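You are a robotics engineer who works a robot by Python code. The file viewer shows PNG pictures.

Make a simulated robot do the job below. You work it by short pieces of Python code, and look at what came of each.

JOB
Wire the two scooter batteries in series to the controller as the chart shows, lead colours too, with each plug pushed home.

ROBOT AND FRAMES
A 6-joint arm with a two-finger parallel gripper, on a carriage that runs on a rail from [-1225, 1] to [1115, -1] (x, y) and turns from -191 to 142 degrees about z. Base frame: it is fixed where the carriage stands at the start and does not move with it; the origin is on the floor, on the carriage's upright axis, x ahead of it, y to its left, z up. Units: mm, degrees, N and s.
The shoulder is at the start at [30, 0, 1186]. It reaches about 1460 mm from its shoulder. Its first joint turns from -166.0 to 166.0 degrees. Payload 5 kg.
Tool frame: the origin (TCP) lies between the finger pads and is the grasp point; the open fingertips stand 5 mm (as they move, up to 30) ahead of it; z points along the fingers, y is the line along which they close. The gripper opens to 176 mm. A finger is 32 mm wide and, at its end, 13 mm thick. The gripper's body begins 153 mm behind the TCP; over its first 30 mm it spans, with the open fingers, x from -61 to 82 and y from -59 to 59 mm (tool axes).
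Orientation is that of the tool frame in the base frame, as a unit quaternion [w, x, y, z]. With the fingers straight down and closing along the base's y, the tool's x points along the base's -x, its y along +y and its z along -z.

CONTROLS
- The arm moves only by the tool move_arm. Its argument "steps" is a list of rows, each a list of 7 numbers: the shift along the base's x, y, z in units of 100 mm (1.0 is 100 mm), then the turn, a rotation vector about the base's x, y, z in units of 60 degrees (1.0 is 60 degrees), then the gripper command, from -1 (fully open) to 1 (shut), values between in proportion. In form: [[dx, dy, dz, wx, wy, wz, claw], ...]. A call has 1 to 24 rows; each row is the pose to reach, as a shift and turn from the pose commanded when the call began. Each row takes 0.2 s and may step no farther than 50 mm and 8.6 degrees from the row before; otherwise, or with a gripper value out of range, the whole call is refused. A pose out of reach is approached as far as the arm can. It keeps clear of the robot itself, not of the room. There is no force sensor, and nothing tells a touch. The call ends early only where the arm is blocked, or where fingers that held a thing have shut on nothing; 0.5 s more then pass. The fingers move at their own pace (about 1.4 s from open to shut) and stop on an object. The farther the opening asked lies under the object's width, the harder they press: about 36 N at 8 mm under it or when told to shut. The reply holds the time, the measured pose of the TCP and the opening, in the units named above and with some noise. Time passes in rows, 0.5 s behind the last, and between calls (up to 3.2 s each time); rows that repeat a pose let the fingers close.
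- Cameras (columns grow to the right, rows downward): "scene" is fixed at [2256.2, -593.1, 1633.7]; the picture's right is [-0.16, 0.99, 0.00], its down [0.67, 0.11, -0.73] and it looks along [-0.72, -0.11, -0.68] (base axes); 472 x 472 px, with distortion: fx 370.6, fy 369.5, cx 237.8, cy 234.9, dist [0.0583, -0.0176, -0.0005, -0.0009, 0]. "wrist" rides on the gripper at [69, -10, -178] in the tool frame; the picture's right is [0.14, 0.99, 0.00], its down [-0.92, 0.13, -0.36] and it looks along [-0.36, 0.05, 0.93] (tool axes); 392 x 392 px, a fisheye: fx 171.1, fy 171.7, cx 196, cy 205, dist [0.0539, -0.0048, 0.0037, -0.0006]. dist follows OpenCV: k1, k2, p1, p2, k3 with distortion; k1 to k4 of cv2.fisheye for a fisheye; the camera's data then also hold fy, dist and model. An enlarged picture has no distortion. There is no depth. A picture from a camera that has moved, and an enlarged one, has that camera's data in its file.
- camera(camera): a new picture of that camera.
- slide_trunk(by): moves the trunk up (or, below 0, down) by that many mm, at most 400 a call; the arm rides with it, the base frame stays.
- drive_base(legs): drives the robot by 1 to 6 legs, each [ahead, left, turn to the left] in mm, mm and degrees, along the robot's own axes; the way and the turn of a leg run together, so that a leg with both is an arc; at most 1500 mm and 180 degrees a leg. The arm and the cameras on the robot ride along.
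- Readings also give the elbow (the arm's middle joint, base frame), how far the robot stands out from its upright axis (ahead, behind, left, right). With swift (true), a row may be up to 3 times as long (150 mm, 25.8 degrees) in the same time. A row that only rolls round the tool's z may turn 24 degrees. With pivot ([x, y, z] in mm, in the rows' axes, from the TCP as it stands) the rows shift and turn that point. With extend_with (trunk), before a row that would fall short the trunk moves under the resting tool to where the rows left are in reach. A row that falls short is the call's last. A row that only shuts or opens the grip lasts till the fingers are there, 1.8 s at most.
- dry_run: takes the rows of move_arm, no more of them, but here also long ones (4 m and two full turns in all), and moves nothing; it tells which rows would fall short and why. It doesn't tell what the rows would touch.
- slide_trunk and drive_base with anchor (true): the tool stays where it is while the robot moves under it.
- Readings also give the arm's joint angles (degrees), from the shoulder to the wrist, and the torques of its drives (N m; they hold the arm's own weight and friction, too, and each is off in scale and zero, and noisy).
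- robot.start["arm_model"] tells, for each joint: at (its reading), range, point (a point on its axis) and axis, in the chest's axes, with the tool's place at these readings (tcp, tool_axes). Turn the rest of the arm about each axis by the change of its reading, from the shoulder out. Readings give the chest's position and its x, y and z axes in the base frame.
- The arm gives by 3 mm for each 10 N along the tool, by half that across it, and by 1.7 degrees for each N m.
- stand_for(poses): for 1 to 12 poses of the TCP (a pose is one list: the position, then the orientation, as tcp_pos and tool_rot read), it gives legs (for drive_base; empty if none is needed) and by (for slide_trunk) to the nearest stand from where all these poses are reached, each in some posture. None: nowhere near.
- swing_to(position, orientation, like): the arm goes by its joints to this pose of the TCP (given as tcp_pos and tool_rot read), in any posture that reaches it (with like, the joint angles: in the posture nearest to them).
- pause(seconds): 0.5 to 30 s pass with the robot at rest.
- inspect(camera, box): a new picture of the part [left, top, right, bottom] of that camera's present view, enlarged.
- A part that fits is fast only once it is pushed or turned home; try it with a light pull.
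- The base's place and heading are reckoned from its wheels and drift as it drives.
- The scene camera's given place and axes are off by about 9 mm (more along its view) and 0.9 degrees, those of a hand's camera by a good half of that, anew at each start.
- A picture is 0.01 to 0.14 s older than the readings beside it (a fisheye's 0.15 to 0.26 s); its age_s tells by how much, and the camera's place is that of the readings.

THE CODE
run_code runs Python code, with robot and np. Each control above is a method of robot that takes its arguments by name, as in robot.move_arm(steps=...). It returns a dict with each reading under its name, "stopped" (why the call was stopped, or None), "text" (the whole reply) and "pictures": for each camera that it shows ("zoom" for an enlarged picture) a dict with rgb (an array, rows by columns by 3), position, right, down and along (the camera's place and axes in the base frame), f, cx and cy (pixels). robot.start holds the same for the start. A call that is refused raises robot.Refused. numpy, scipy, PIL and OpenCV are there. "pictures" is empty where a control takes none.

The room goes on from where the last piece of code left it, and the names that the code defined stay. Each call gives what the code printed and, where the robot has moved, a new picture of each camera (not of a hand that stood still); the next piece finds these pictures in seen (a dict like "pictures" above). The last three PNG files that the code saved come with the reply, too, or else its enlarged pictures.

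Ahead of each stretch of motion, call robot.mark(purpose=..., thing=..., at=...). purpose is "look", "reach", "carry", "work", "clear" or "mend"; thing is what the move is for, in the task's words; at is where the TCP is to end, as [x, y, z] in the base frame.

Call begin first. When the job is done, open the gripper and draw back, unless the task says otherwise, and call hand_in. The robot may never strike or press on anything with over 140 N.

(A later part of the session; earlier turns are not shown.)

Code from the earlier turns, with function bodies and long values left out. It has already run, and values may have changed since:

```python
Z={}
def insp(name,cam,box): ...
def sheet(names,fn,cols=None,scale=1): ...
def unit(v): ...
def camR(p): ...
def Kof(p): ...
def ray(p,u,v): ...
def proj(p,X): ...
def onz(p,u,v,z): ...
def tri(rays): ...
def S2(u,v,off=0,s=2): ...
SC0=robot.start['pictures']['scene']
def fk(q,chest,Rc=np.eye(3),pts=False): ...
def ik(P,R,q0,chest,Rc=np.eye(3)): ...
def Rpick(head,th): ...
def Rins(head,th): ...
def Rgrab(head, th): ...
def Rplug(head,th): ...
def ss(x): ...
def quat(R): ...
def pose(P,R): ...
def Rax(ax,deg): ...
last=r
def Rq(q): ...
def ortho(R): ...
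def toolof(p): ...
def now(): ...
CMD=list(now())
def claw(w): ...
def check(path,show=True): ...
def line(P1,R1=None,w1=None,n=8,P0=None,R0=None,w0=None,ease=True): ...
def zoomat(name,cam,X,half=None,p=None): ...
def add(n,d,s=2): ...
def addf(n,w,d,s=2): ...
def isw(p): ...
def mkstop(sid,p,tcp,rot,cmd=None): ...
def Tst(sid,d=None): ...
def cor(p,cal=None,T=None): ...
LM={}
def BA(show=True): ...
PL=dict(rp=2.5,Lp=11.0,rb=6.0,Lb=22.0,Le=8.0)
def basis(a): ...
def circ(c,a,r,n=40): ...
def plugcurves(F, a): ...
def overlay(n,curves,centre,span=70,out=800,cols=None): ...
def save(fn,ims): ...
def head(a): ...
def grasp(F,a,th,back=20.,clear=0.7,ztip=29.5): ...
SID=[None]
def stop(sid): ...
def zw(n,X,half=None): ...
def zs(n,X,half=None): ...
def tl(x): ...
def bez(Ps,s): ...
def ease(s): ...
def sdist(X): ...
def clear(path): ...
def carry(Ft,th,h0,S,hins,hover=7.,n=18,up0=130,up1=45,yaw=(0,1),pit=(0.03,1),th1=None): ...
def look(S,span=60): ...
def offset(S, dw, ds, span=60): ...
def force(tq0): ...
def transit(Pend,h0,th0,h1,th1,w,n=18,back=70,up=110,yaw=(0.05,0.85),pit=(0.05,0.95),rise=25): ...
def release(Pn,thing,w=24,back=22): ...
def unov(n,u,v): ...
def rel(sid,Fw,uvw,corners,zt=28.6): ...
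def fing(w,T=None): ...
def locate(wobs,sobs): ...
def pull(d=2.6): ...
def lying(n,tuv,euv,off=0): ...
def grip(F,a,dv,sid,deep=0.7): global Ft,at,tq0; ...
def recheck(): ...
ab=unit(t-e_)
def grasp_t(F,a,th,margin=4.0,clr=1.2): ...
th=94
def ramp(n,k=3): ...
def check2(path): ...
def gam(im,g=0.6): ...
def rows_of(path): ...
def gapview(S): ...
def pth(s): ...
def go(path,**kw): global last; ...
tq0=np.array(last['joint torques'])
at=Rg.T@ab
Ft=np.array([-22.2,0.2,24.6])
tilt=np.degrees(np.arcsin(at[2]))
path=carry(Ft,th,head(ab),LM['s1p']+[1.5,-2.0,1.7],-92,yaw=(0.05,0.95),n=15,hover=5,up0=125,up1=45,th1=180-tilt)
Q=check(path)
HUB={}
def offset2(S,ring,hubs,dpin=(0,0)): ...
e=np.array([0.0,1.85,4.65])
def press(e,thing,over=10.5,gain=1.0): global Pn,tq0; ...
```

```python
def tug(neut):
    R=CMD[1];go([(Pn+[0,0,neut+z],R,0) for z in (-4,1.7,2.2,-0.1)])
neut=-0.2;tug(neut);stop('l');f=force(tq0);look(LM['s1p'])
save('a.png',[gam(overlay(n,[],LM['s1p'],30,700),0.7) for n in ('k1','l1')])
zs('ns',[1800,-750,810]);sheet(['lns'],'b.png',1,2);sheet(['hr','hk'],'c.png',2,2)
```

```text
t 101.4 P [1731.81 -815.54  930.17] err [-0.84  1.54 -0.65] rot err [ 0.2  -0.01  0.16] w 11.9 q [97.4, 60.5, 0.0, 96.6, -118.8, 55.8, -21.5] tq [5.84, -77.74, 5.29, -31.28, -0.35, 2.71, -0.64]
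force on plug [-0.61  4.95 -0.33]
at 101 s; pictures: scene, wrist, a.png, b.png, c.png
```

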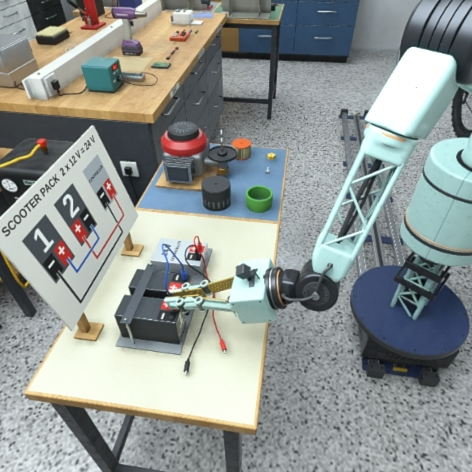

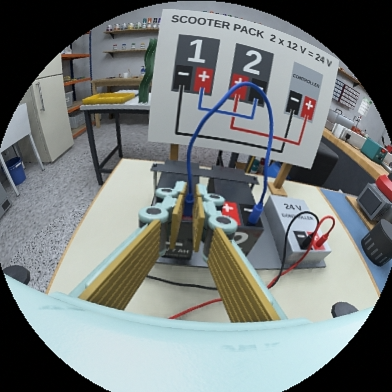

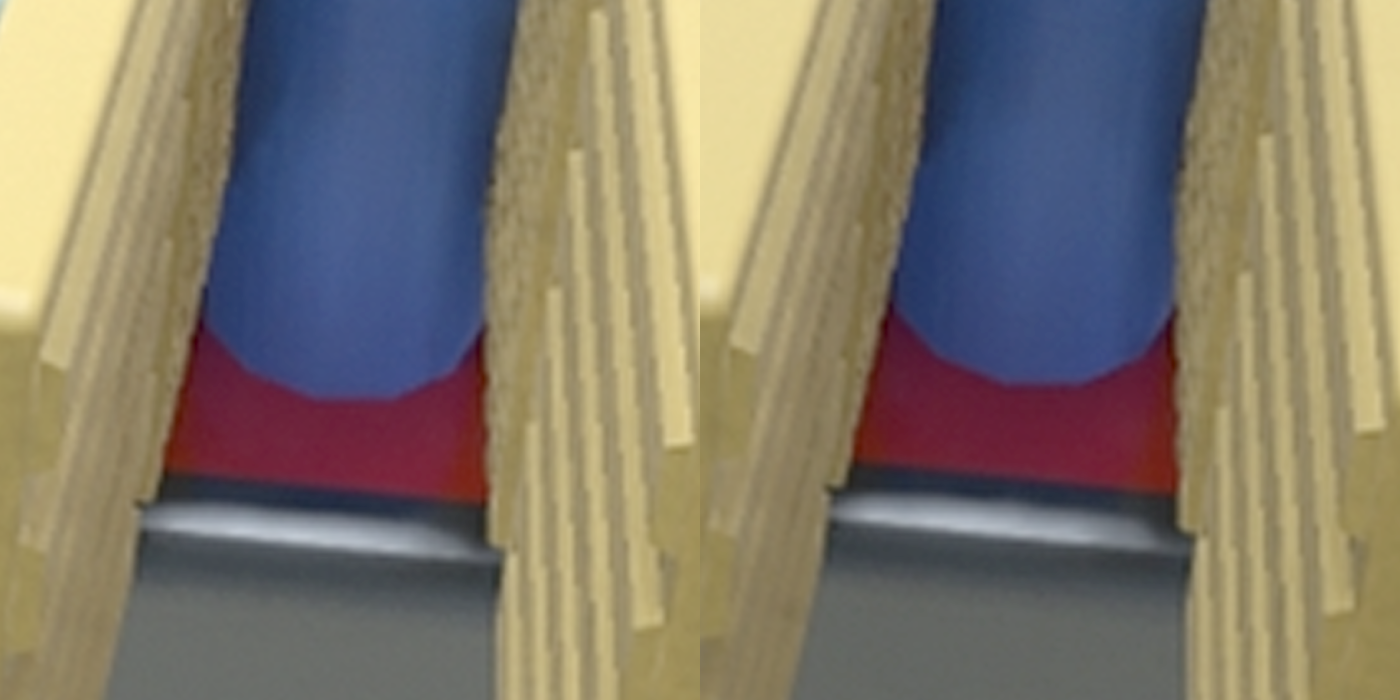

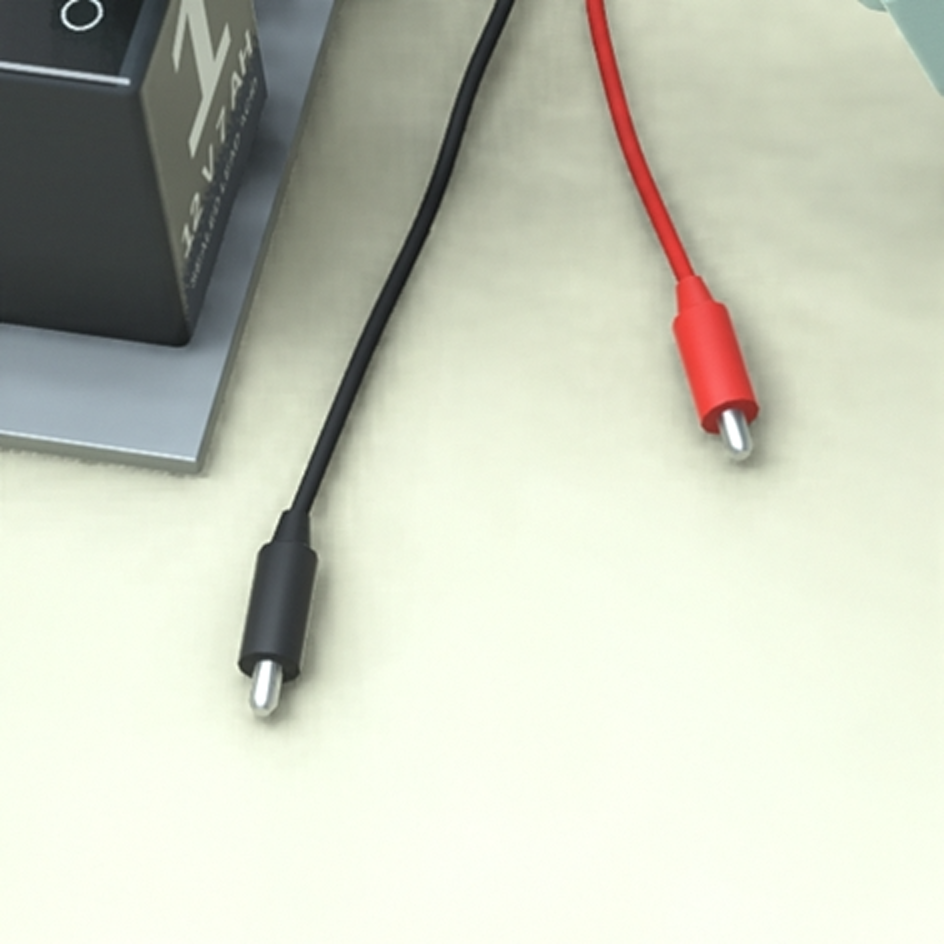

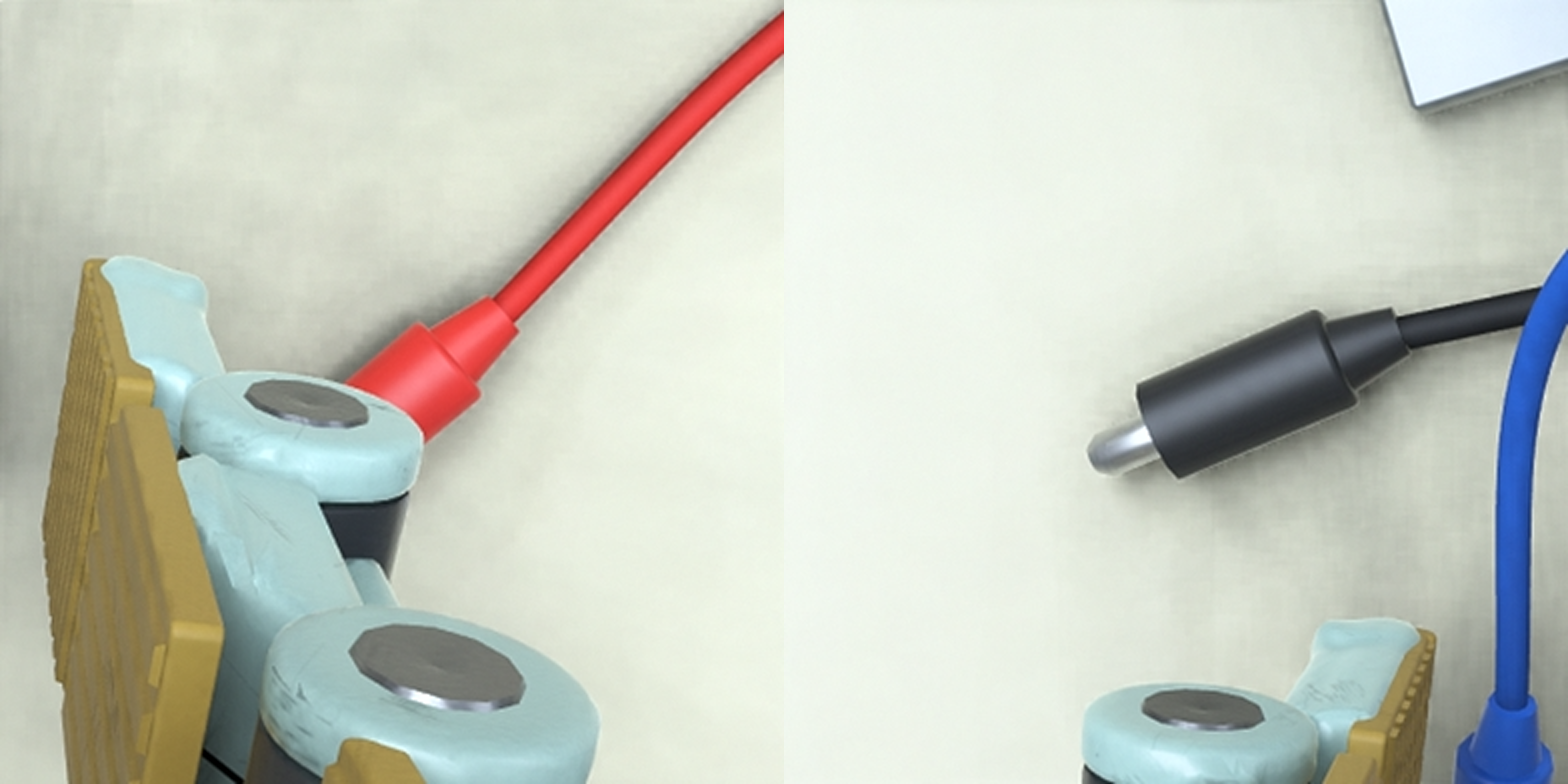

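```python
print('k tip',tri([ray(cor(Z['hk']),*S2(1109,454,784)),ray(cor(Z['lns']),*S2(263,703))]),'k entry',tri([ray(cor(Z['hk']),*S2(1401,330,784)),ray(cor(Z['lns']),*S2(296,520))]),'r entry',tri([ray(cor(Z['hr']),*S2(503,312)),ray(cor(Z['lns']),*S2(690,285))]))
Fr,ar=lying('lns',(739,446),(690,285));Fk,ak=lying('lns',(263,703),(296,520))
save('c.png',[overlay(n,plugcurves(F_,a_),F_-a_*10,60,450) for n,F_,a_ in [('lns',Fr,ar),('hr',Fr,ar),('lns',Fk,ak),('hk',Fk,ak)]])
release(Pn+[0,0.7,-1.2],'blue lead plug in battery 1 plus',back=34);stop('m')
gv=gapview(LM['s1p'])
th=89.5;Pg,Rg=grasp(Fr,ar,th,back=20.3,clear=0.4)
path=transit(Pg+[2,-1.6,17],88,180-tilt,head(ar),th,24,n=14,back=45,rise=8,up=70,pit=(0,0.9),yaw=(0.05,0.95));Q=check(path);clear(path)
assert Q[:,5].min()>15
robot.mark(purpose='reach',thing='red lead, battery-end plug',at=Pg.tolist())
go(path);stop('n')
zw('1',tl([0,0,35]));zs('s',Fr);zw('2',(LM['s1m']+LM['m1'])/2)
save('a.png',[overlay(n,plugcurves(Fr,ar)+fing(24),Fr-ar*10,60,800) for n in ['n1','ns']])
save('b.png',[overlay('n2',[circ(LM[k],[0,0,1],3.7) for k in ('s1m','s1p')],(LM['s1m']+LM['m1'])/2,100,600),gv])
```

```text
k tip (array([1850.25, -779.17,  805.14]), [np.float64(0.07662262127369505), np.float64(0.07662262127347584)]) k entry (array([1811.59, -782.92,  804.46]), [np.float64(0.1433328057769832), np.float64(0.1433328057769552)]) r entry (array([1747.5 , -715.24,  804.65]), [np.float64(0.054450997021835784), np.float64(0.054450997021791965)])
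[1776.16 -701.4   805.6 ] 25.895683311383397 38.56725690178101
[1843.19 -779.65  805.6 ] 5.251138786920014 38.46958871032888
t 103.0 P [1732.91 -781.49  933.14] err [-0.92  0.9  -2.79] rot err [0.18 0.07 0.2 ] w 23.4 q [95.5, 59.4, 0.0, 99.9, -118.1, 57.5, -19.6] tq [4.89, -73.6, 4.33, -26.72, 0.08, 2.25, -0.5]
rows 14 step 14.7 9.4 qmin [  95.   55.    0.   69. -118.   46.  -79.    0.] qmax [106.  61.   0. 100.   1.  58. -20.   0.] dq [ 2.  2.  0.  5. 15.  4. 10.  0.] every row is in reach
clear fingers [20. 27. 35. 42. 45. 45. 46. 52. 59. 60. 49. 37. 26. 17.] body 100.0 wrist 223.0
Traceback (most recent call last):
  File "code66", line 11, in <module>
    go(path);stop('n')
    ~~^^^^^^
  File "code60", line 11, in go
    r=robot.move_arm(steps=rows_of(path),**kw);last=r
Refused: row 6 steps farther than a row can; nothing moved
at 103 s; pictures: scene, wrist, c.png
```

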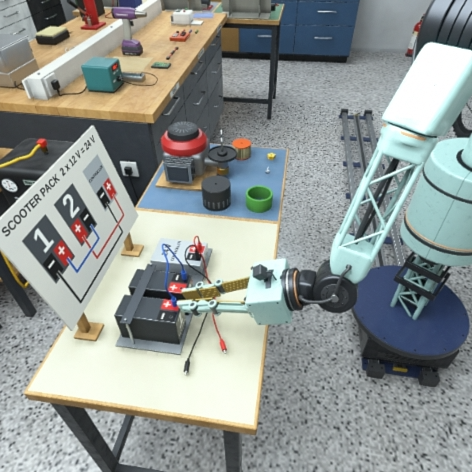

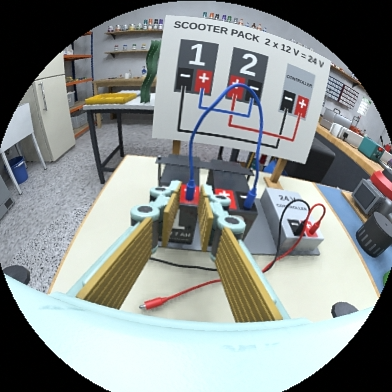

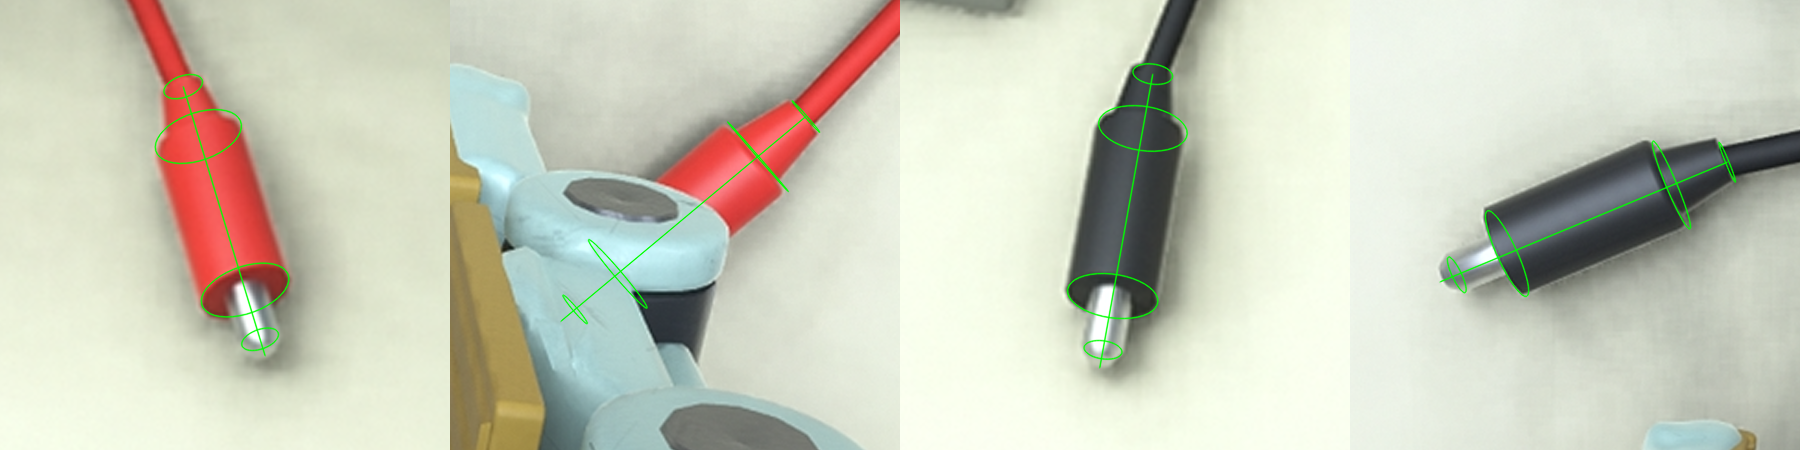

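```python
path=transit(Pg+[2,-1.6,17],88,180-tilt,head(ar),th,24,n=16,back=45,rise=8,up=70,pit=(0,0.9),yaw=(0.05,0.95));Q=check(path);clear(path)
go(path);stop('n')
zw('1',tl([0,0,35]));zs('s',Fr);zw('2',(LM['s1m']+LM['m1'])/2)
save('a.png',[overlay(n,plugcurves(Fr,ar)+fing(24),Fr-ar*10,60,800) for n in ['n1','ns']])
save('b.png',[overlay('n2',[circ(LM[k],[0,0,1],3.7) for k in ('s1m','s1p')],(LM['s1m']+LM['m1'])/2,100,600),gv])
```

```text
rows 16 step 12.8 8.2 qmin [  95.   55.    0.   69. -118.   46.  -79.    0.] qmax [106.  61.   0. 100.   1.  58. -20.   0.] dq [ 2.  1.  0.  4. 13.  3.  9.  0.] every row is in reach
clear fingers [19. 25. 32. 38. 45. 45. 45. 46. 51. 57. 61. 56. 45. 34. 25. 17.] body 100.0 wrist 223.0
t 106.7 P [1759.52 -711.63  844.53] err [-0.15  0.35 -2.11] rot err [0.03 0.09 0.23] w 23.7 q [106.1, 61.1, 0.0, 71.1, 0.5, 47.8, -76.0] tq [4.73, -80.46, 4.93, -33.81, 0.97, 0.03, -0.49]
at 107 s; pictures: scene, wrist, a.png, b.png
```

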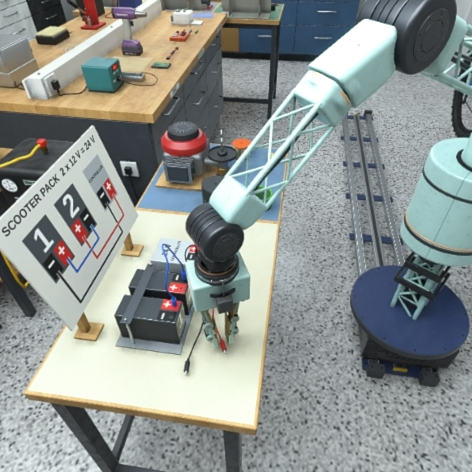

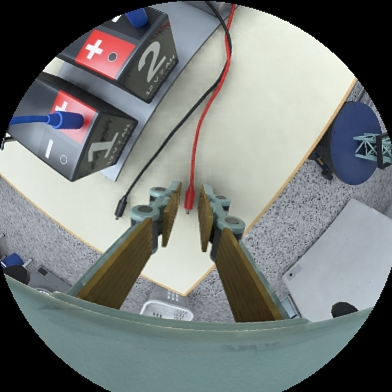

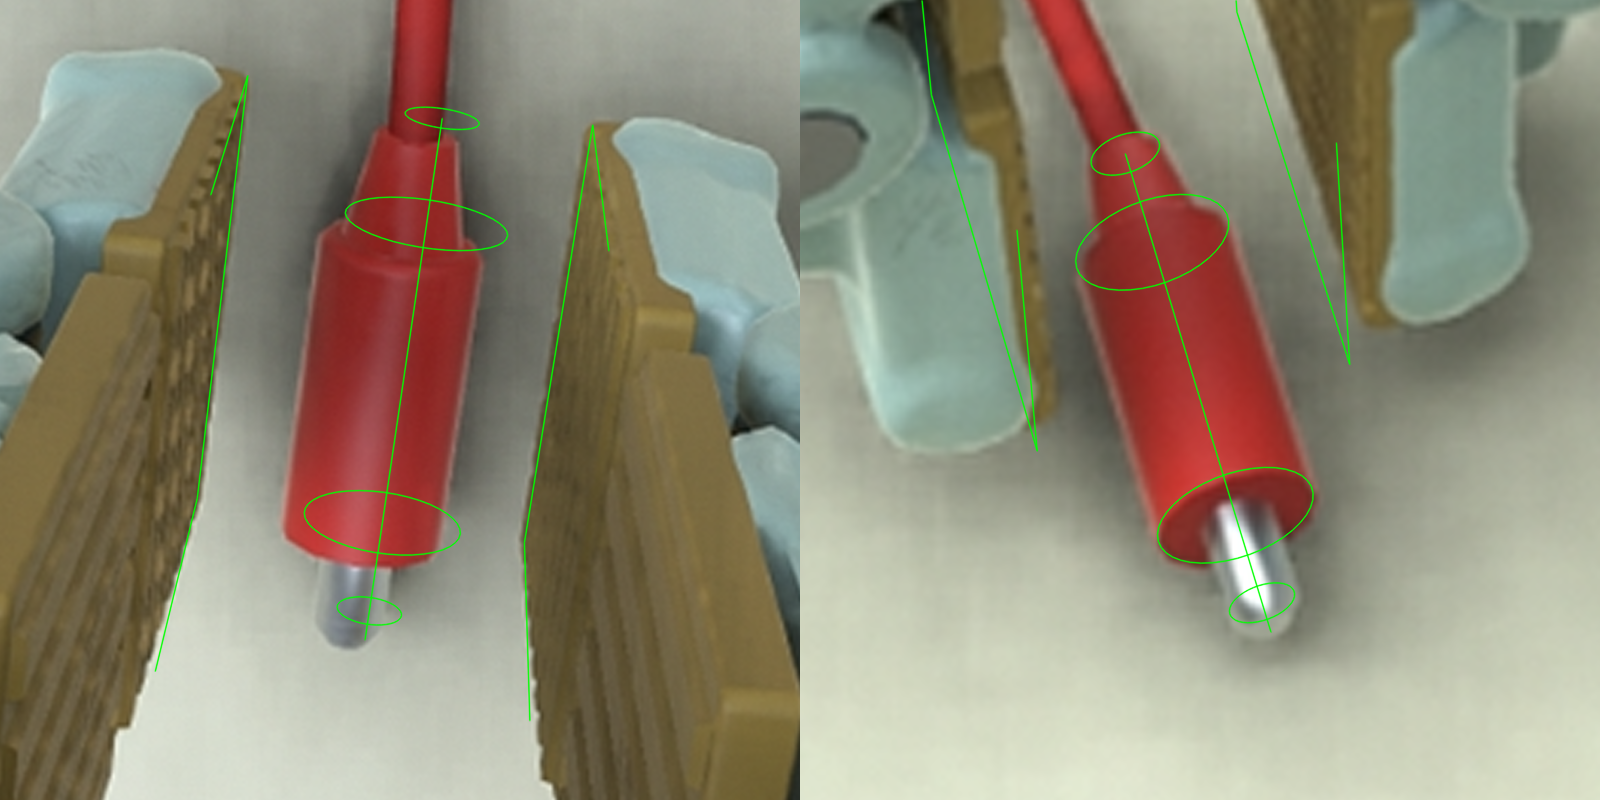

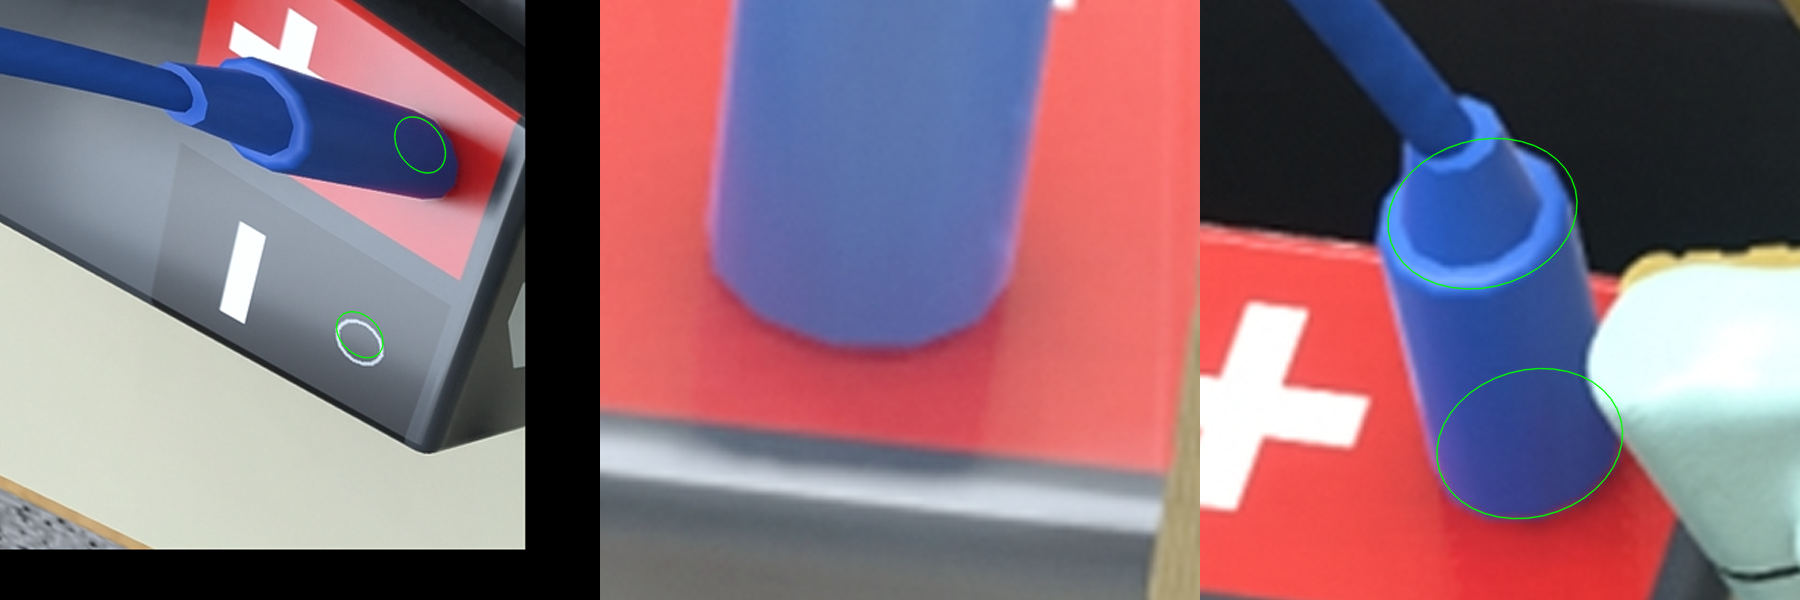

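```python
def lower(F,dz):
    d=F-cor(SC0)['position'];return F+d*dz/d[2]
Fr=lower(Fr,-0.6)+ar*0.3;ZT=799.0;Pg,Rg=grasp(Fr,ar,th,back=20.3,clear=0.4)
dv=locate([('n1',Fr+ar*7.5,(350,620)),('n2',LM['s1m'],(360,342)),('n2',LM['m1'],(242,273))],[('ns',np.array([-15.8,-12,29.5]),(256,414)),('ns',np.array([-15.8,12,29.5]),(564,327))])
grip(Fr,ar,dv,'o',0.8)
```

```text
d [-2.21  0.62  1.39 -0.04  0.04  0.05] vs cmd [-2.87  0.84 -0.68] res 1.5
t 108.5 P [1760.8  -709.26  827.83] err [ 0.34  1.91 -1.09] rot err [-0.08 -0.26  0.12] w 12.1 q [106.1, 62.0, 0.0, 71.4, 0.9, 46.3, -76.1] tq [3.61, -79.38, 3.34, -34.48, 0.83, -0.08, -0.44]
[-20.35  -0.    23.42] [-1.    0.    0.01]
force on plug [-0.08  0.44  0.89]
at 109 s; pictures: scene, wrist, a.png
```

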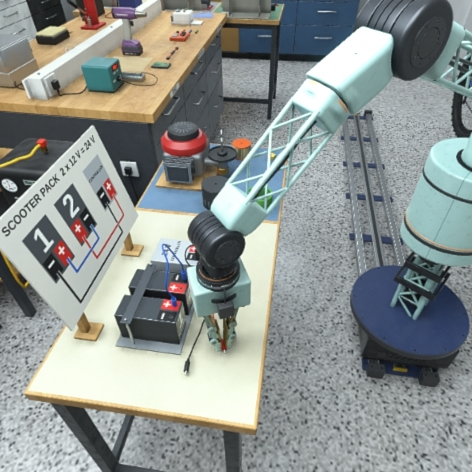

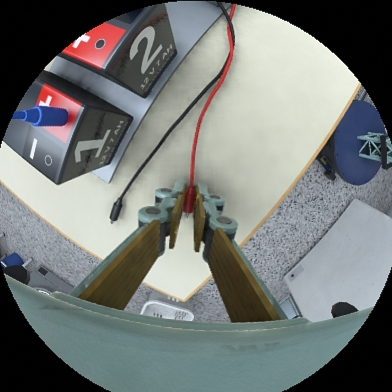

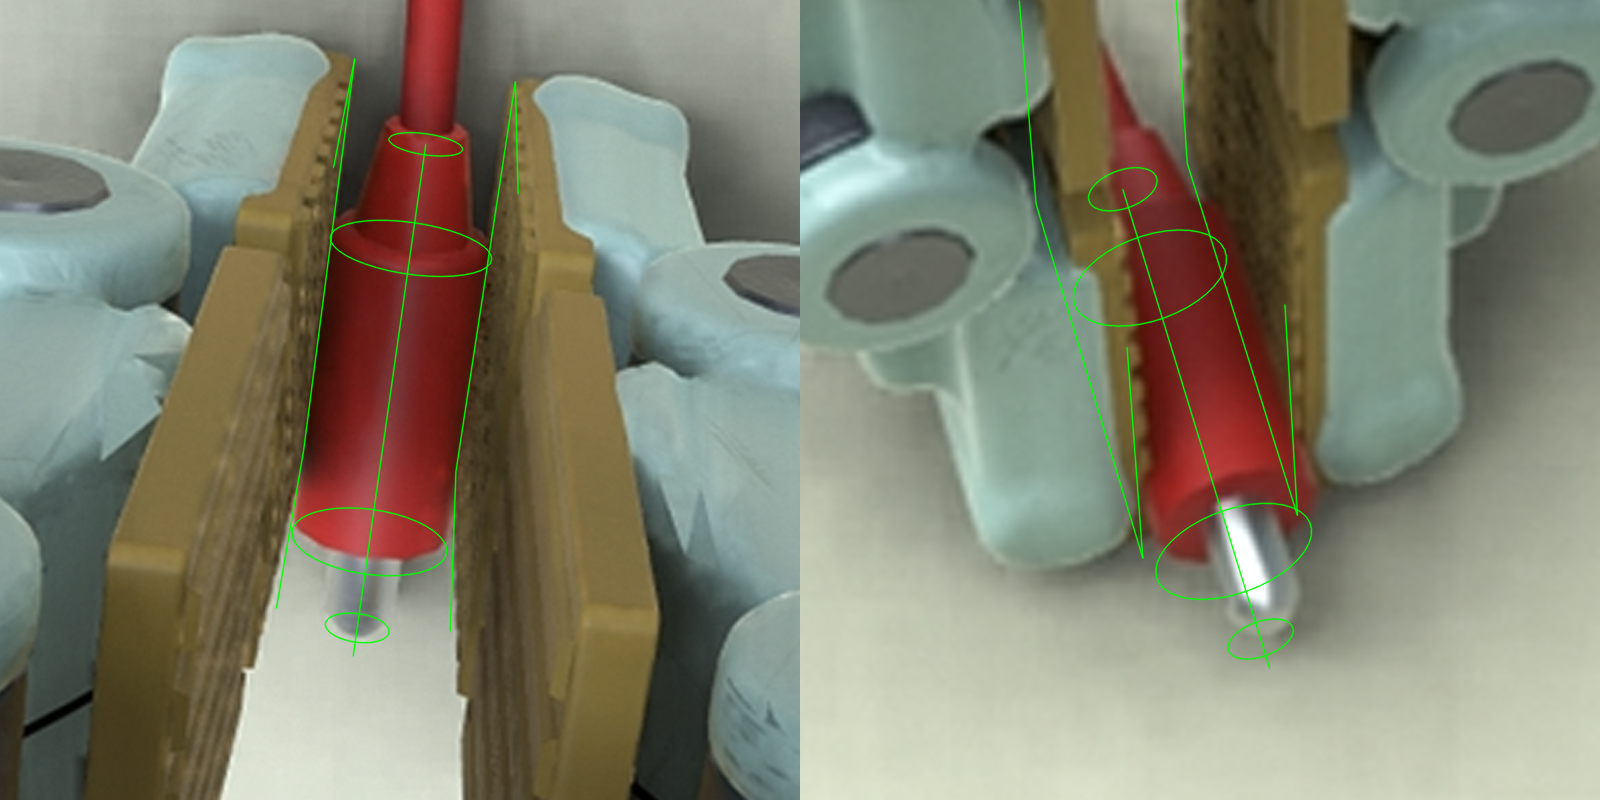

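```python
def ingrip(dw,ds,hubs):
    s=SID[0];P,R=Tst(s,np.zeros(6));Fw=P+R@Ft
    uw=proj(cor(Z[s+'1']),Fw)[0]+np.array(dw)/Z[s+'1']['M'][0,0];us=proj(cor(Z[s+'s']),Fw)[0]+np.array(ds)/Z[s+'s']['M'][0,0]
    locate([],[(s+'s',HUB[k]*[-1,1,1],uv) for k,uv in hubs.items()]*4);P,R=Tst(s)
    o,d=ray(cor(Z[s+'s']),*us);X,r_=tri([ray(cor(Z[s+'1'],T=(np.zeros(3),np.eye(3))),*uw),(R.T@(o-P),R.T@d)]);print('Ft',X,r_);return X
X=ingrip((1,-17),(4,-37),{'L':(100,275),'R':(720,107)})
# blue arch
zs('ar',[1690,-860,1000],half=50);sheet(['oar'],'b.png',1,2)
print('arch top',tri([ray(cor(Z['m']),241,86),ray(cor(SC0),165,245)]))
```

```text
d [-1.8   0.65  0.9   0.02  0.01  0.04] vs cmd [-2.36  1.79 -0.8 ] res 1.2
Ft [-19.1   -0.23  23.85] [np.float64(0.12991864673339348), np.float64(0.12991864673341605)]
arch top (array([1692.07, -843.39, 1056.72]), [np.float64(5.311885470731972), np.float64(5.311885470732292)])
at 109 s; pictures: b.png
```

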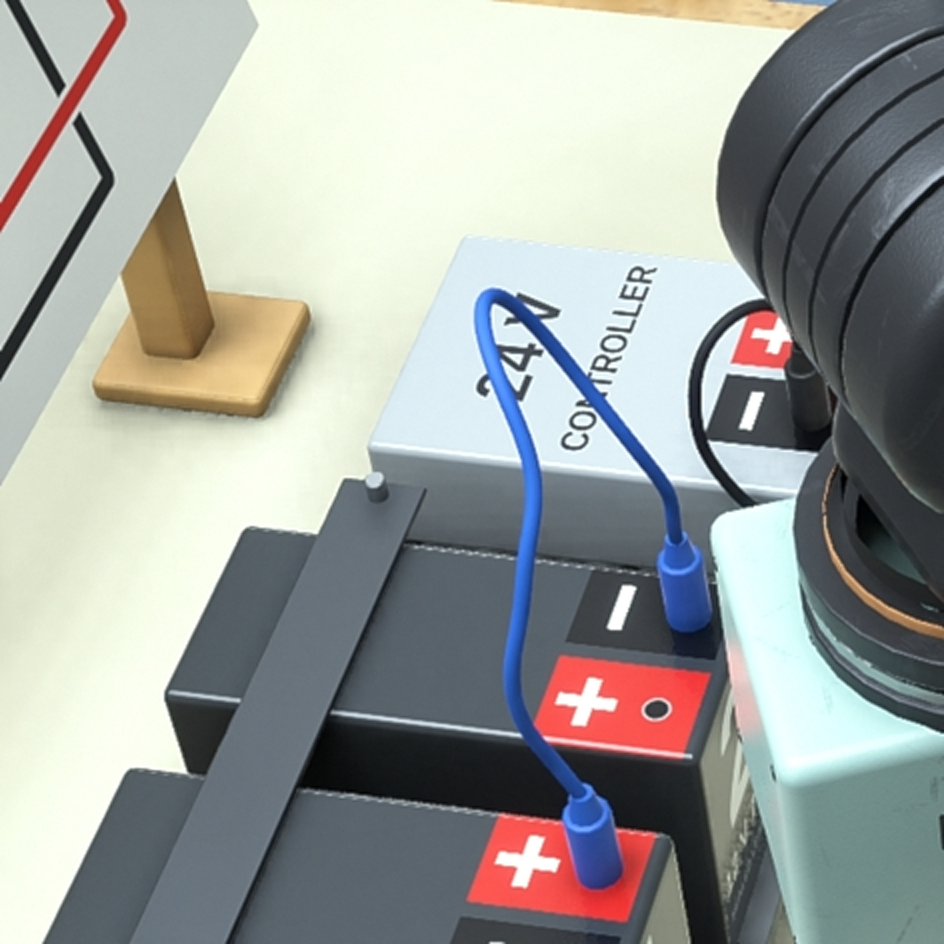

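```python
def carry(Ft,th,h0,S,hins,hover=7.,n=18,c0=(0,0,130),c1=(0,0,45),yaw=(0,1),pit=(0.03,1),th1=None):
    F0=CMD[0]+CMD[1]@Ft;F1=np.array(S)+[0,0,PL['Lp']+hover];out=[];th1=th+90 if th1 is None else th1
    for i in range(1,n+1):
        s=ease(i/n);sy=np.clip((s-yaw[0])/(yaw[1]-yaw[0]),0,1);sp=np.clip((s-pit[0])/(pit[1]-pit[0]),0,1)
        R=Rgrab(h0+(hins+180-h0)*sy,th+(th1-th)*sp);Fp=bez([F0,F0+c0,F1+c1,F1],s)
        out.append((Fp-R@Ft,R,0))
    return out
def nbr(path,keys):
    o=[]
    for P,R,w in path:
        w=max(w,12);X=P+np.array([[x,y,z] for x in(-16,16) for y in(-w/2-13,w/2+13) for z in(29,20,10,0)]+[[x,y,z] for x in(-19,19) for y in(-w/2-28.5,w/2+28.5) for z in(-17,-40,-62)])@R.T
        o.append(min(np.linalg.norm((X-LM[k])[:,:2],axis=1).min()-6 for k in keys))
    print('to neighbour plugs',np.round(o))
Ft=np.array([-19.1,0.1,23.85])
path=carry(Ft,th,head(ar),LM['s2p']+[1.5,-3.3,2.2],-97,yaw=(0.03,0.85),n=18,hover=5,c0=(0,0,125),c1=(3,40,38),th1=179.2);Q=check(path);clear(path);nbr(path,['s2m','s1p'])
print('tip clear',np.round([sdist(P+R@(Ft+at*10)) for P,R,w in path]))
assert np.abs(Q[:,4]).max()<158 and Q[:,5].min()>15
robot.mark(purpose='carry',thing='red lead plug to battery 2 plus',at=path[-1][0].tolist())
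go(path);stop('p');look(LM['s2p'])
```

```text
rows 18 step 17.4 8.2 qmin [  95.   56.    0.   68. -122.   46.  -76.    0.] qmax [106.  68.   0. 101.   1.  81. -12.   0.] dq [ 2.  2.  0.  5. 12.  5.  9.  0.] every row is in reach
clear fingers [11. 25. 40. 56. 62. 54. 48. 47. 50. 45. 40. 37. 35. 32. 30. 27. 23. 20.] body 78.0 wrist 112.0
to neighbour plugs [76. 77. 77. 77. 73. 64. 55. 45. 35. 26. 20. 18. 19. 19. 14. 11. 11. 11.]
tip clear [17. 29. 44. 58. 73. 86. 90. 80. 70. 59. 49. 41. 31. 23. 18. 14. 10.  7.]
t 112.6 P [1681.06 -808.03  934.04] err [ 0.15  0.47 -2.09] rot err [ 0.01 -0.12  0.2 ] w 12.1 q [96.8, 68.2, 0.0, 97.8, -122.4, 81.6, -11.6] tq [5.15, -76.04, 4.45, -23.96, 0.3, 2.26, -0.49]
at 113 s; pictures: scene, wrist, a.png, b.png
```

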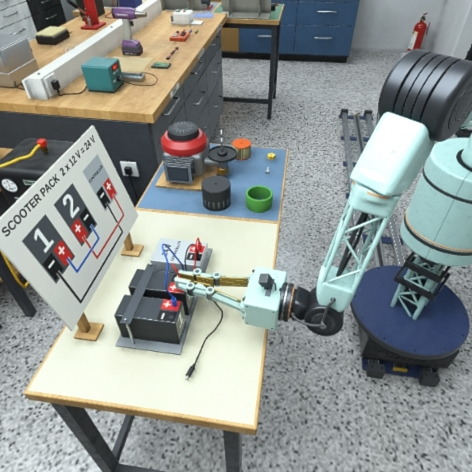

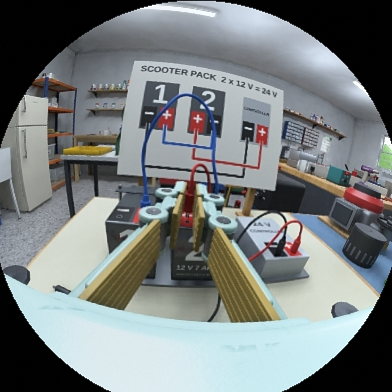

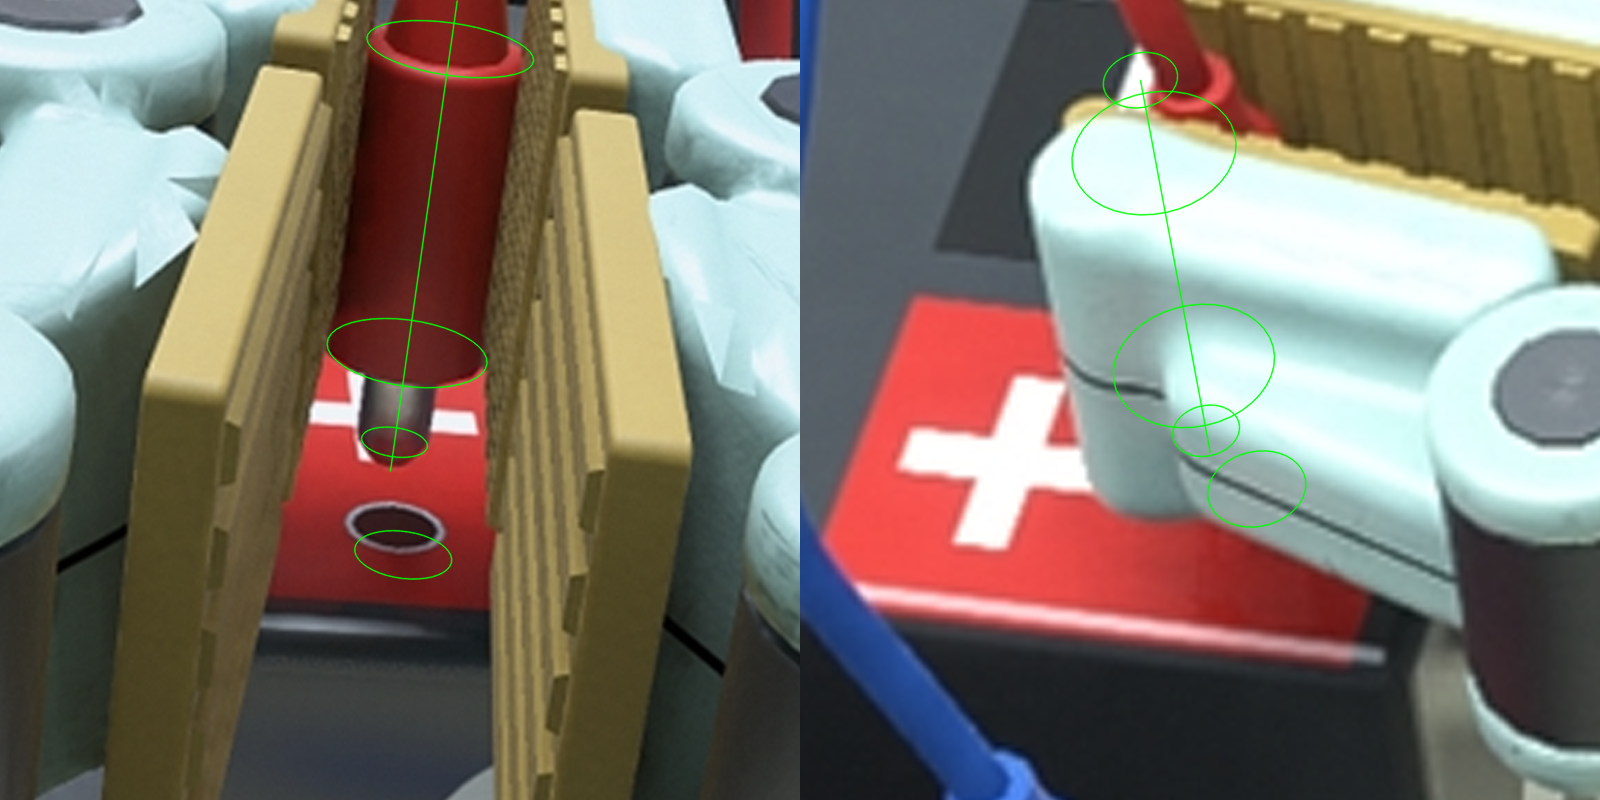

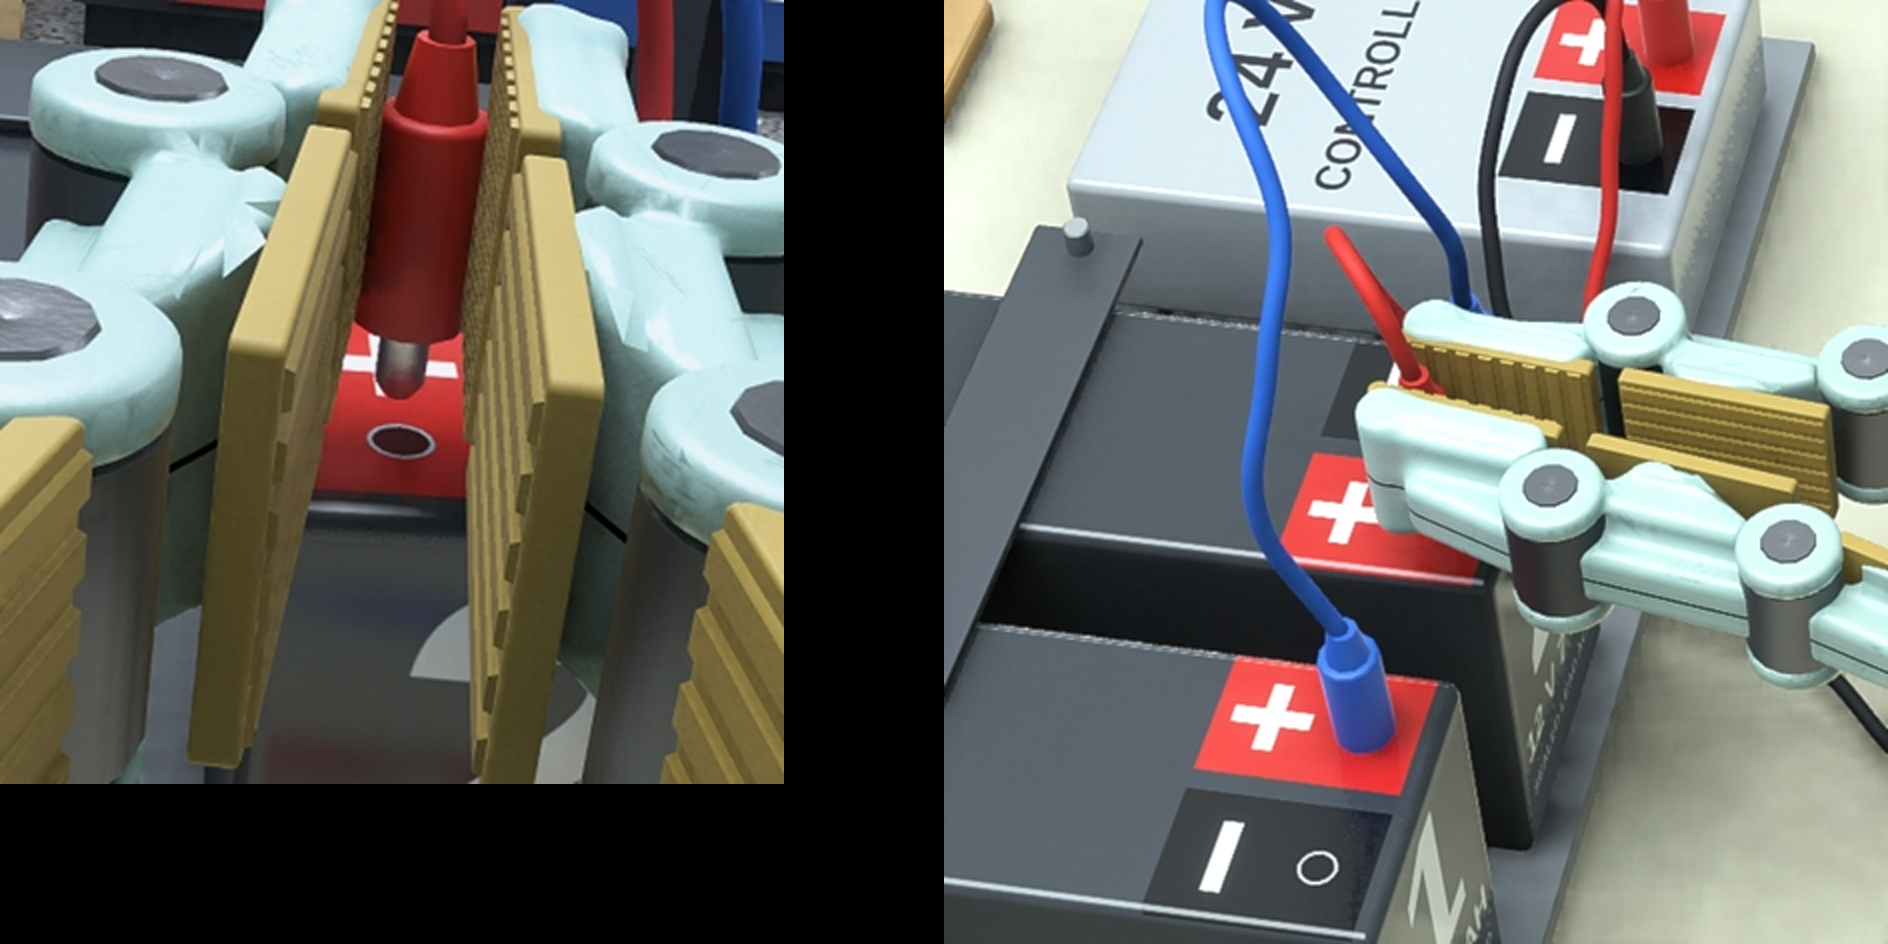

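```python
e,dl=offset(LM['s2p'],(9,26),(49,4))
e2=offset2(LM['s2p'],(395,527),{'L':(1551,485),'R':(1634,315)},(1,-2))
zw('2',LM['s2p']+[-30,20,0],half=45);zw('3',LM['s2p']+[-110,20,-20],half=45);zs('t',LM['s2p']+[-40,40,-20],half=30);zs('u',[1770,-750,810],half=45)
sheet(['p2','p3'],'a.png',2,2);sheet(['pt','pu'],'b.png',2,2)
```

```text
shift [-0.44  3.63 -0.3 ] res px [-0.25  0.26 -0.34 -0.37] tip - socket [1.07 1.09 5.34] tool vs cmd [-0.53  4.35 -1.86] axis [  0.15   0.27 -57.3 ]
d [-0.66  2.71 -0.52  0.03 -0.04  0.02] vs cmd [-0.74  3.44 -2.08] res 1.8
tip - socket [0.88 0.19 5.11]
at 113 s; pictures: a.png, b.png
```

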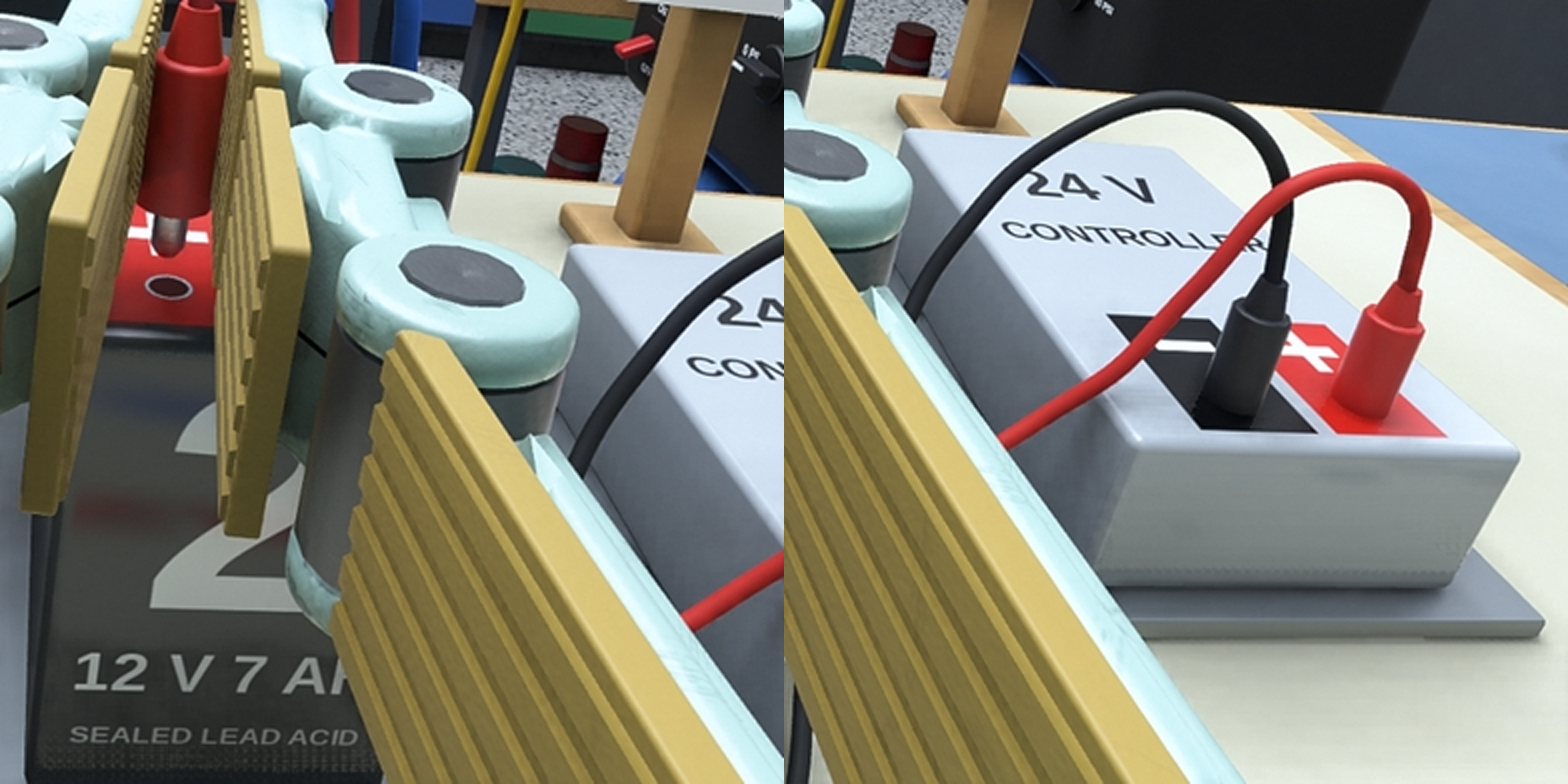

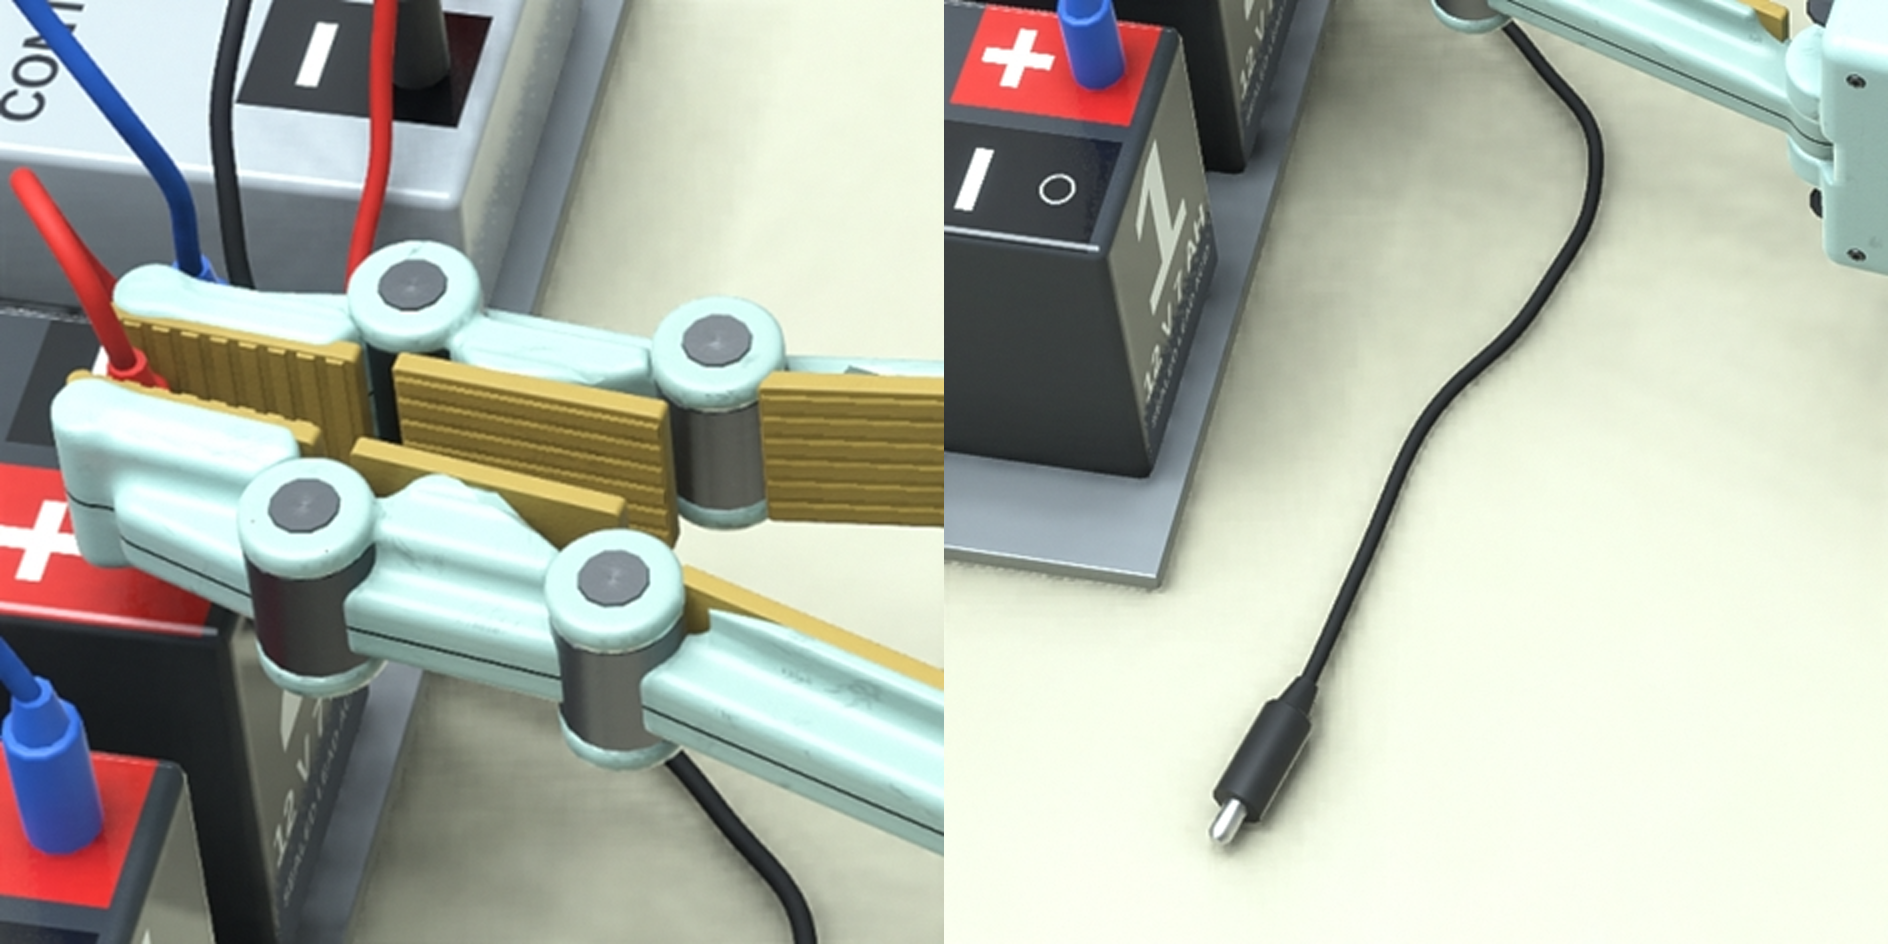

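```python
e=np.array([0.95,0.6,5.2])
press(e,'push red plug home in battery 2 plus');stop('q');f=force(tq0);look(LM['s2p'])
save('b.png',[gam(overlay('q1',[],LM['s2p'],30,700),0.7)])
```

```text
t 114.3 P [1679.74 -807.32  919.85] err [-0.23  1.78  9.42] rot err [-0.84 -0.25  0.1 ] w 12.1 q [96.9, 70.1, 0.0, 96.7, -122.5, 82.7, -10.9] tq [6.88, -54.05, 5.41, -11.88, 1.47, -4.12, -0.56]
force on plug [ 0.15 -2.89 18.67]
at 114 s; pictures: scene, wrist, a.png, b.png
```

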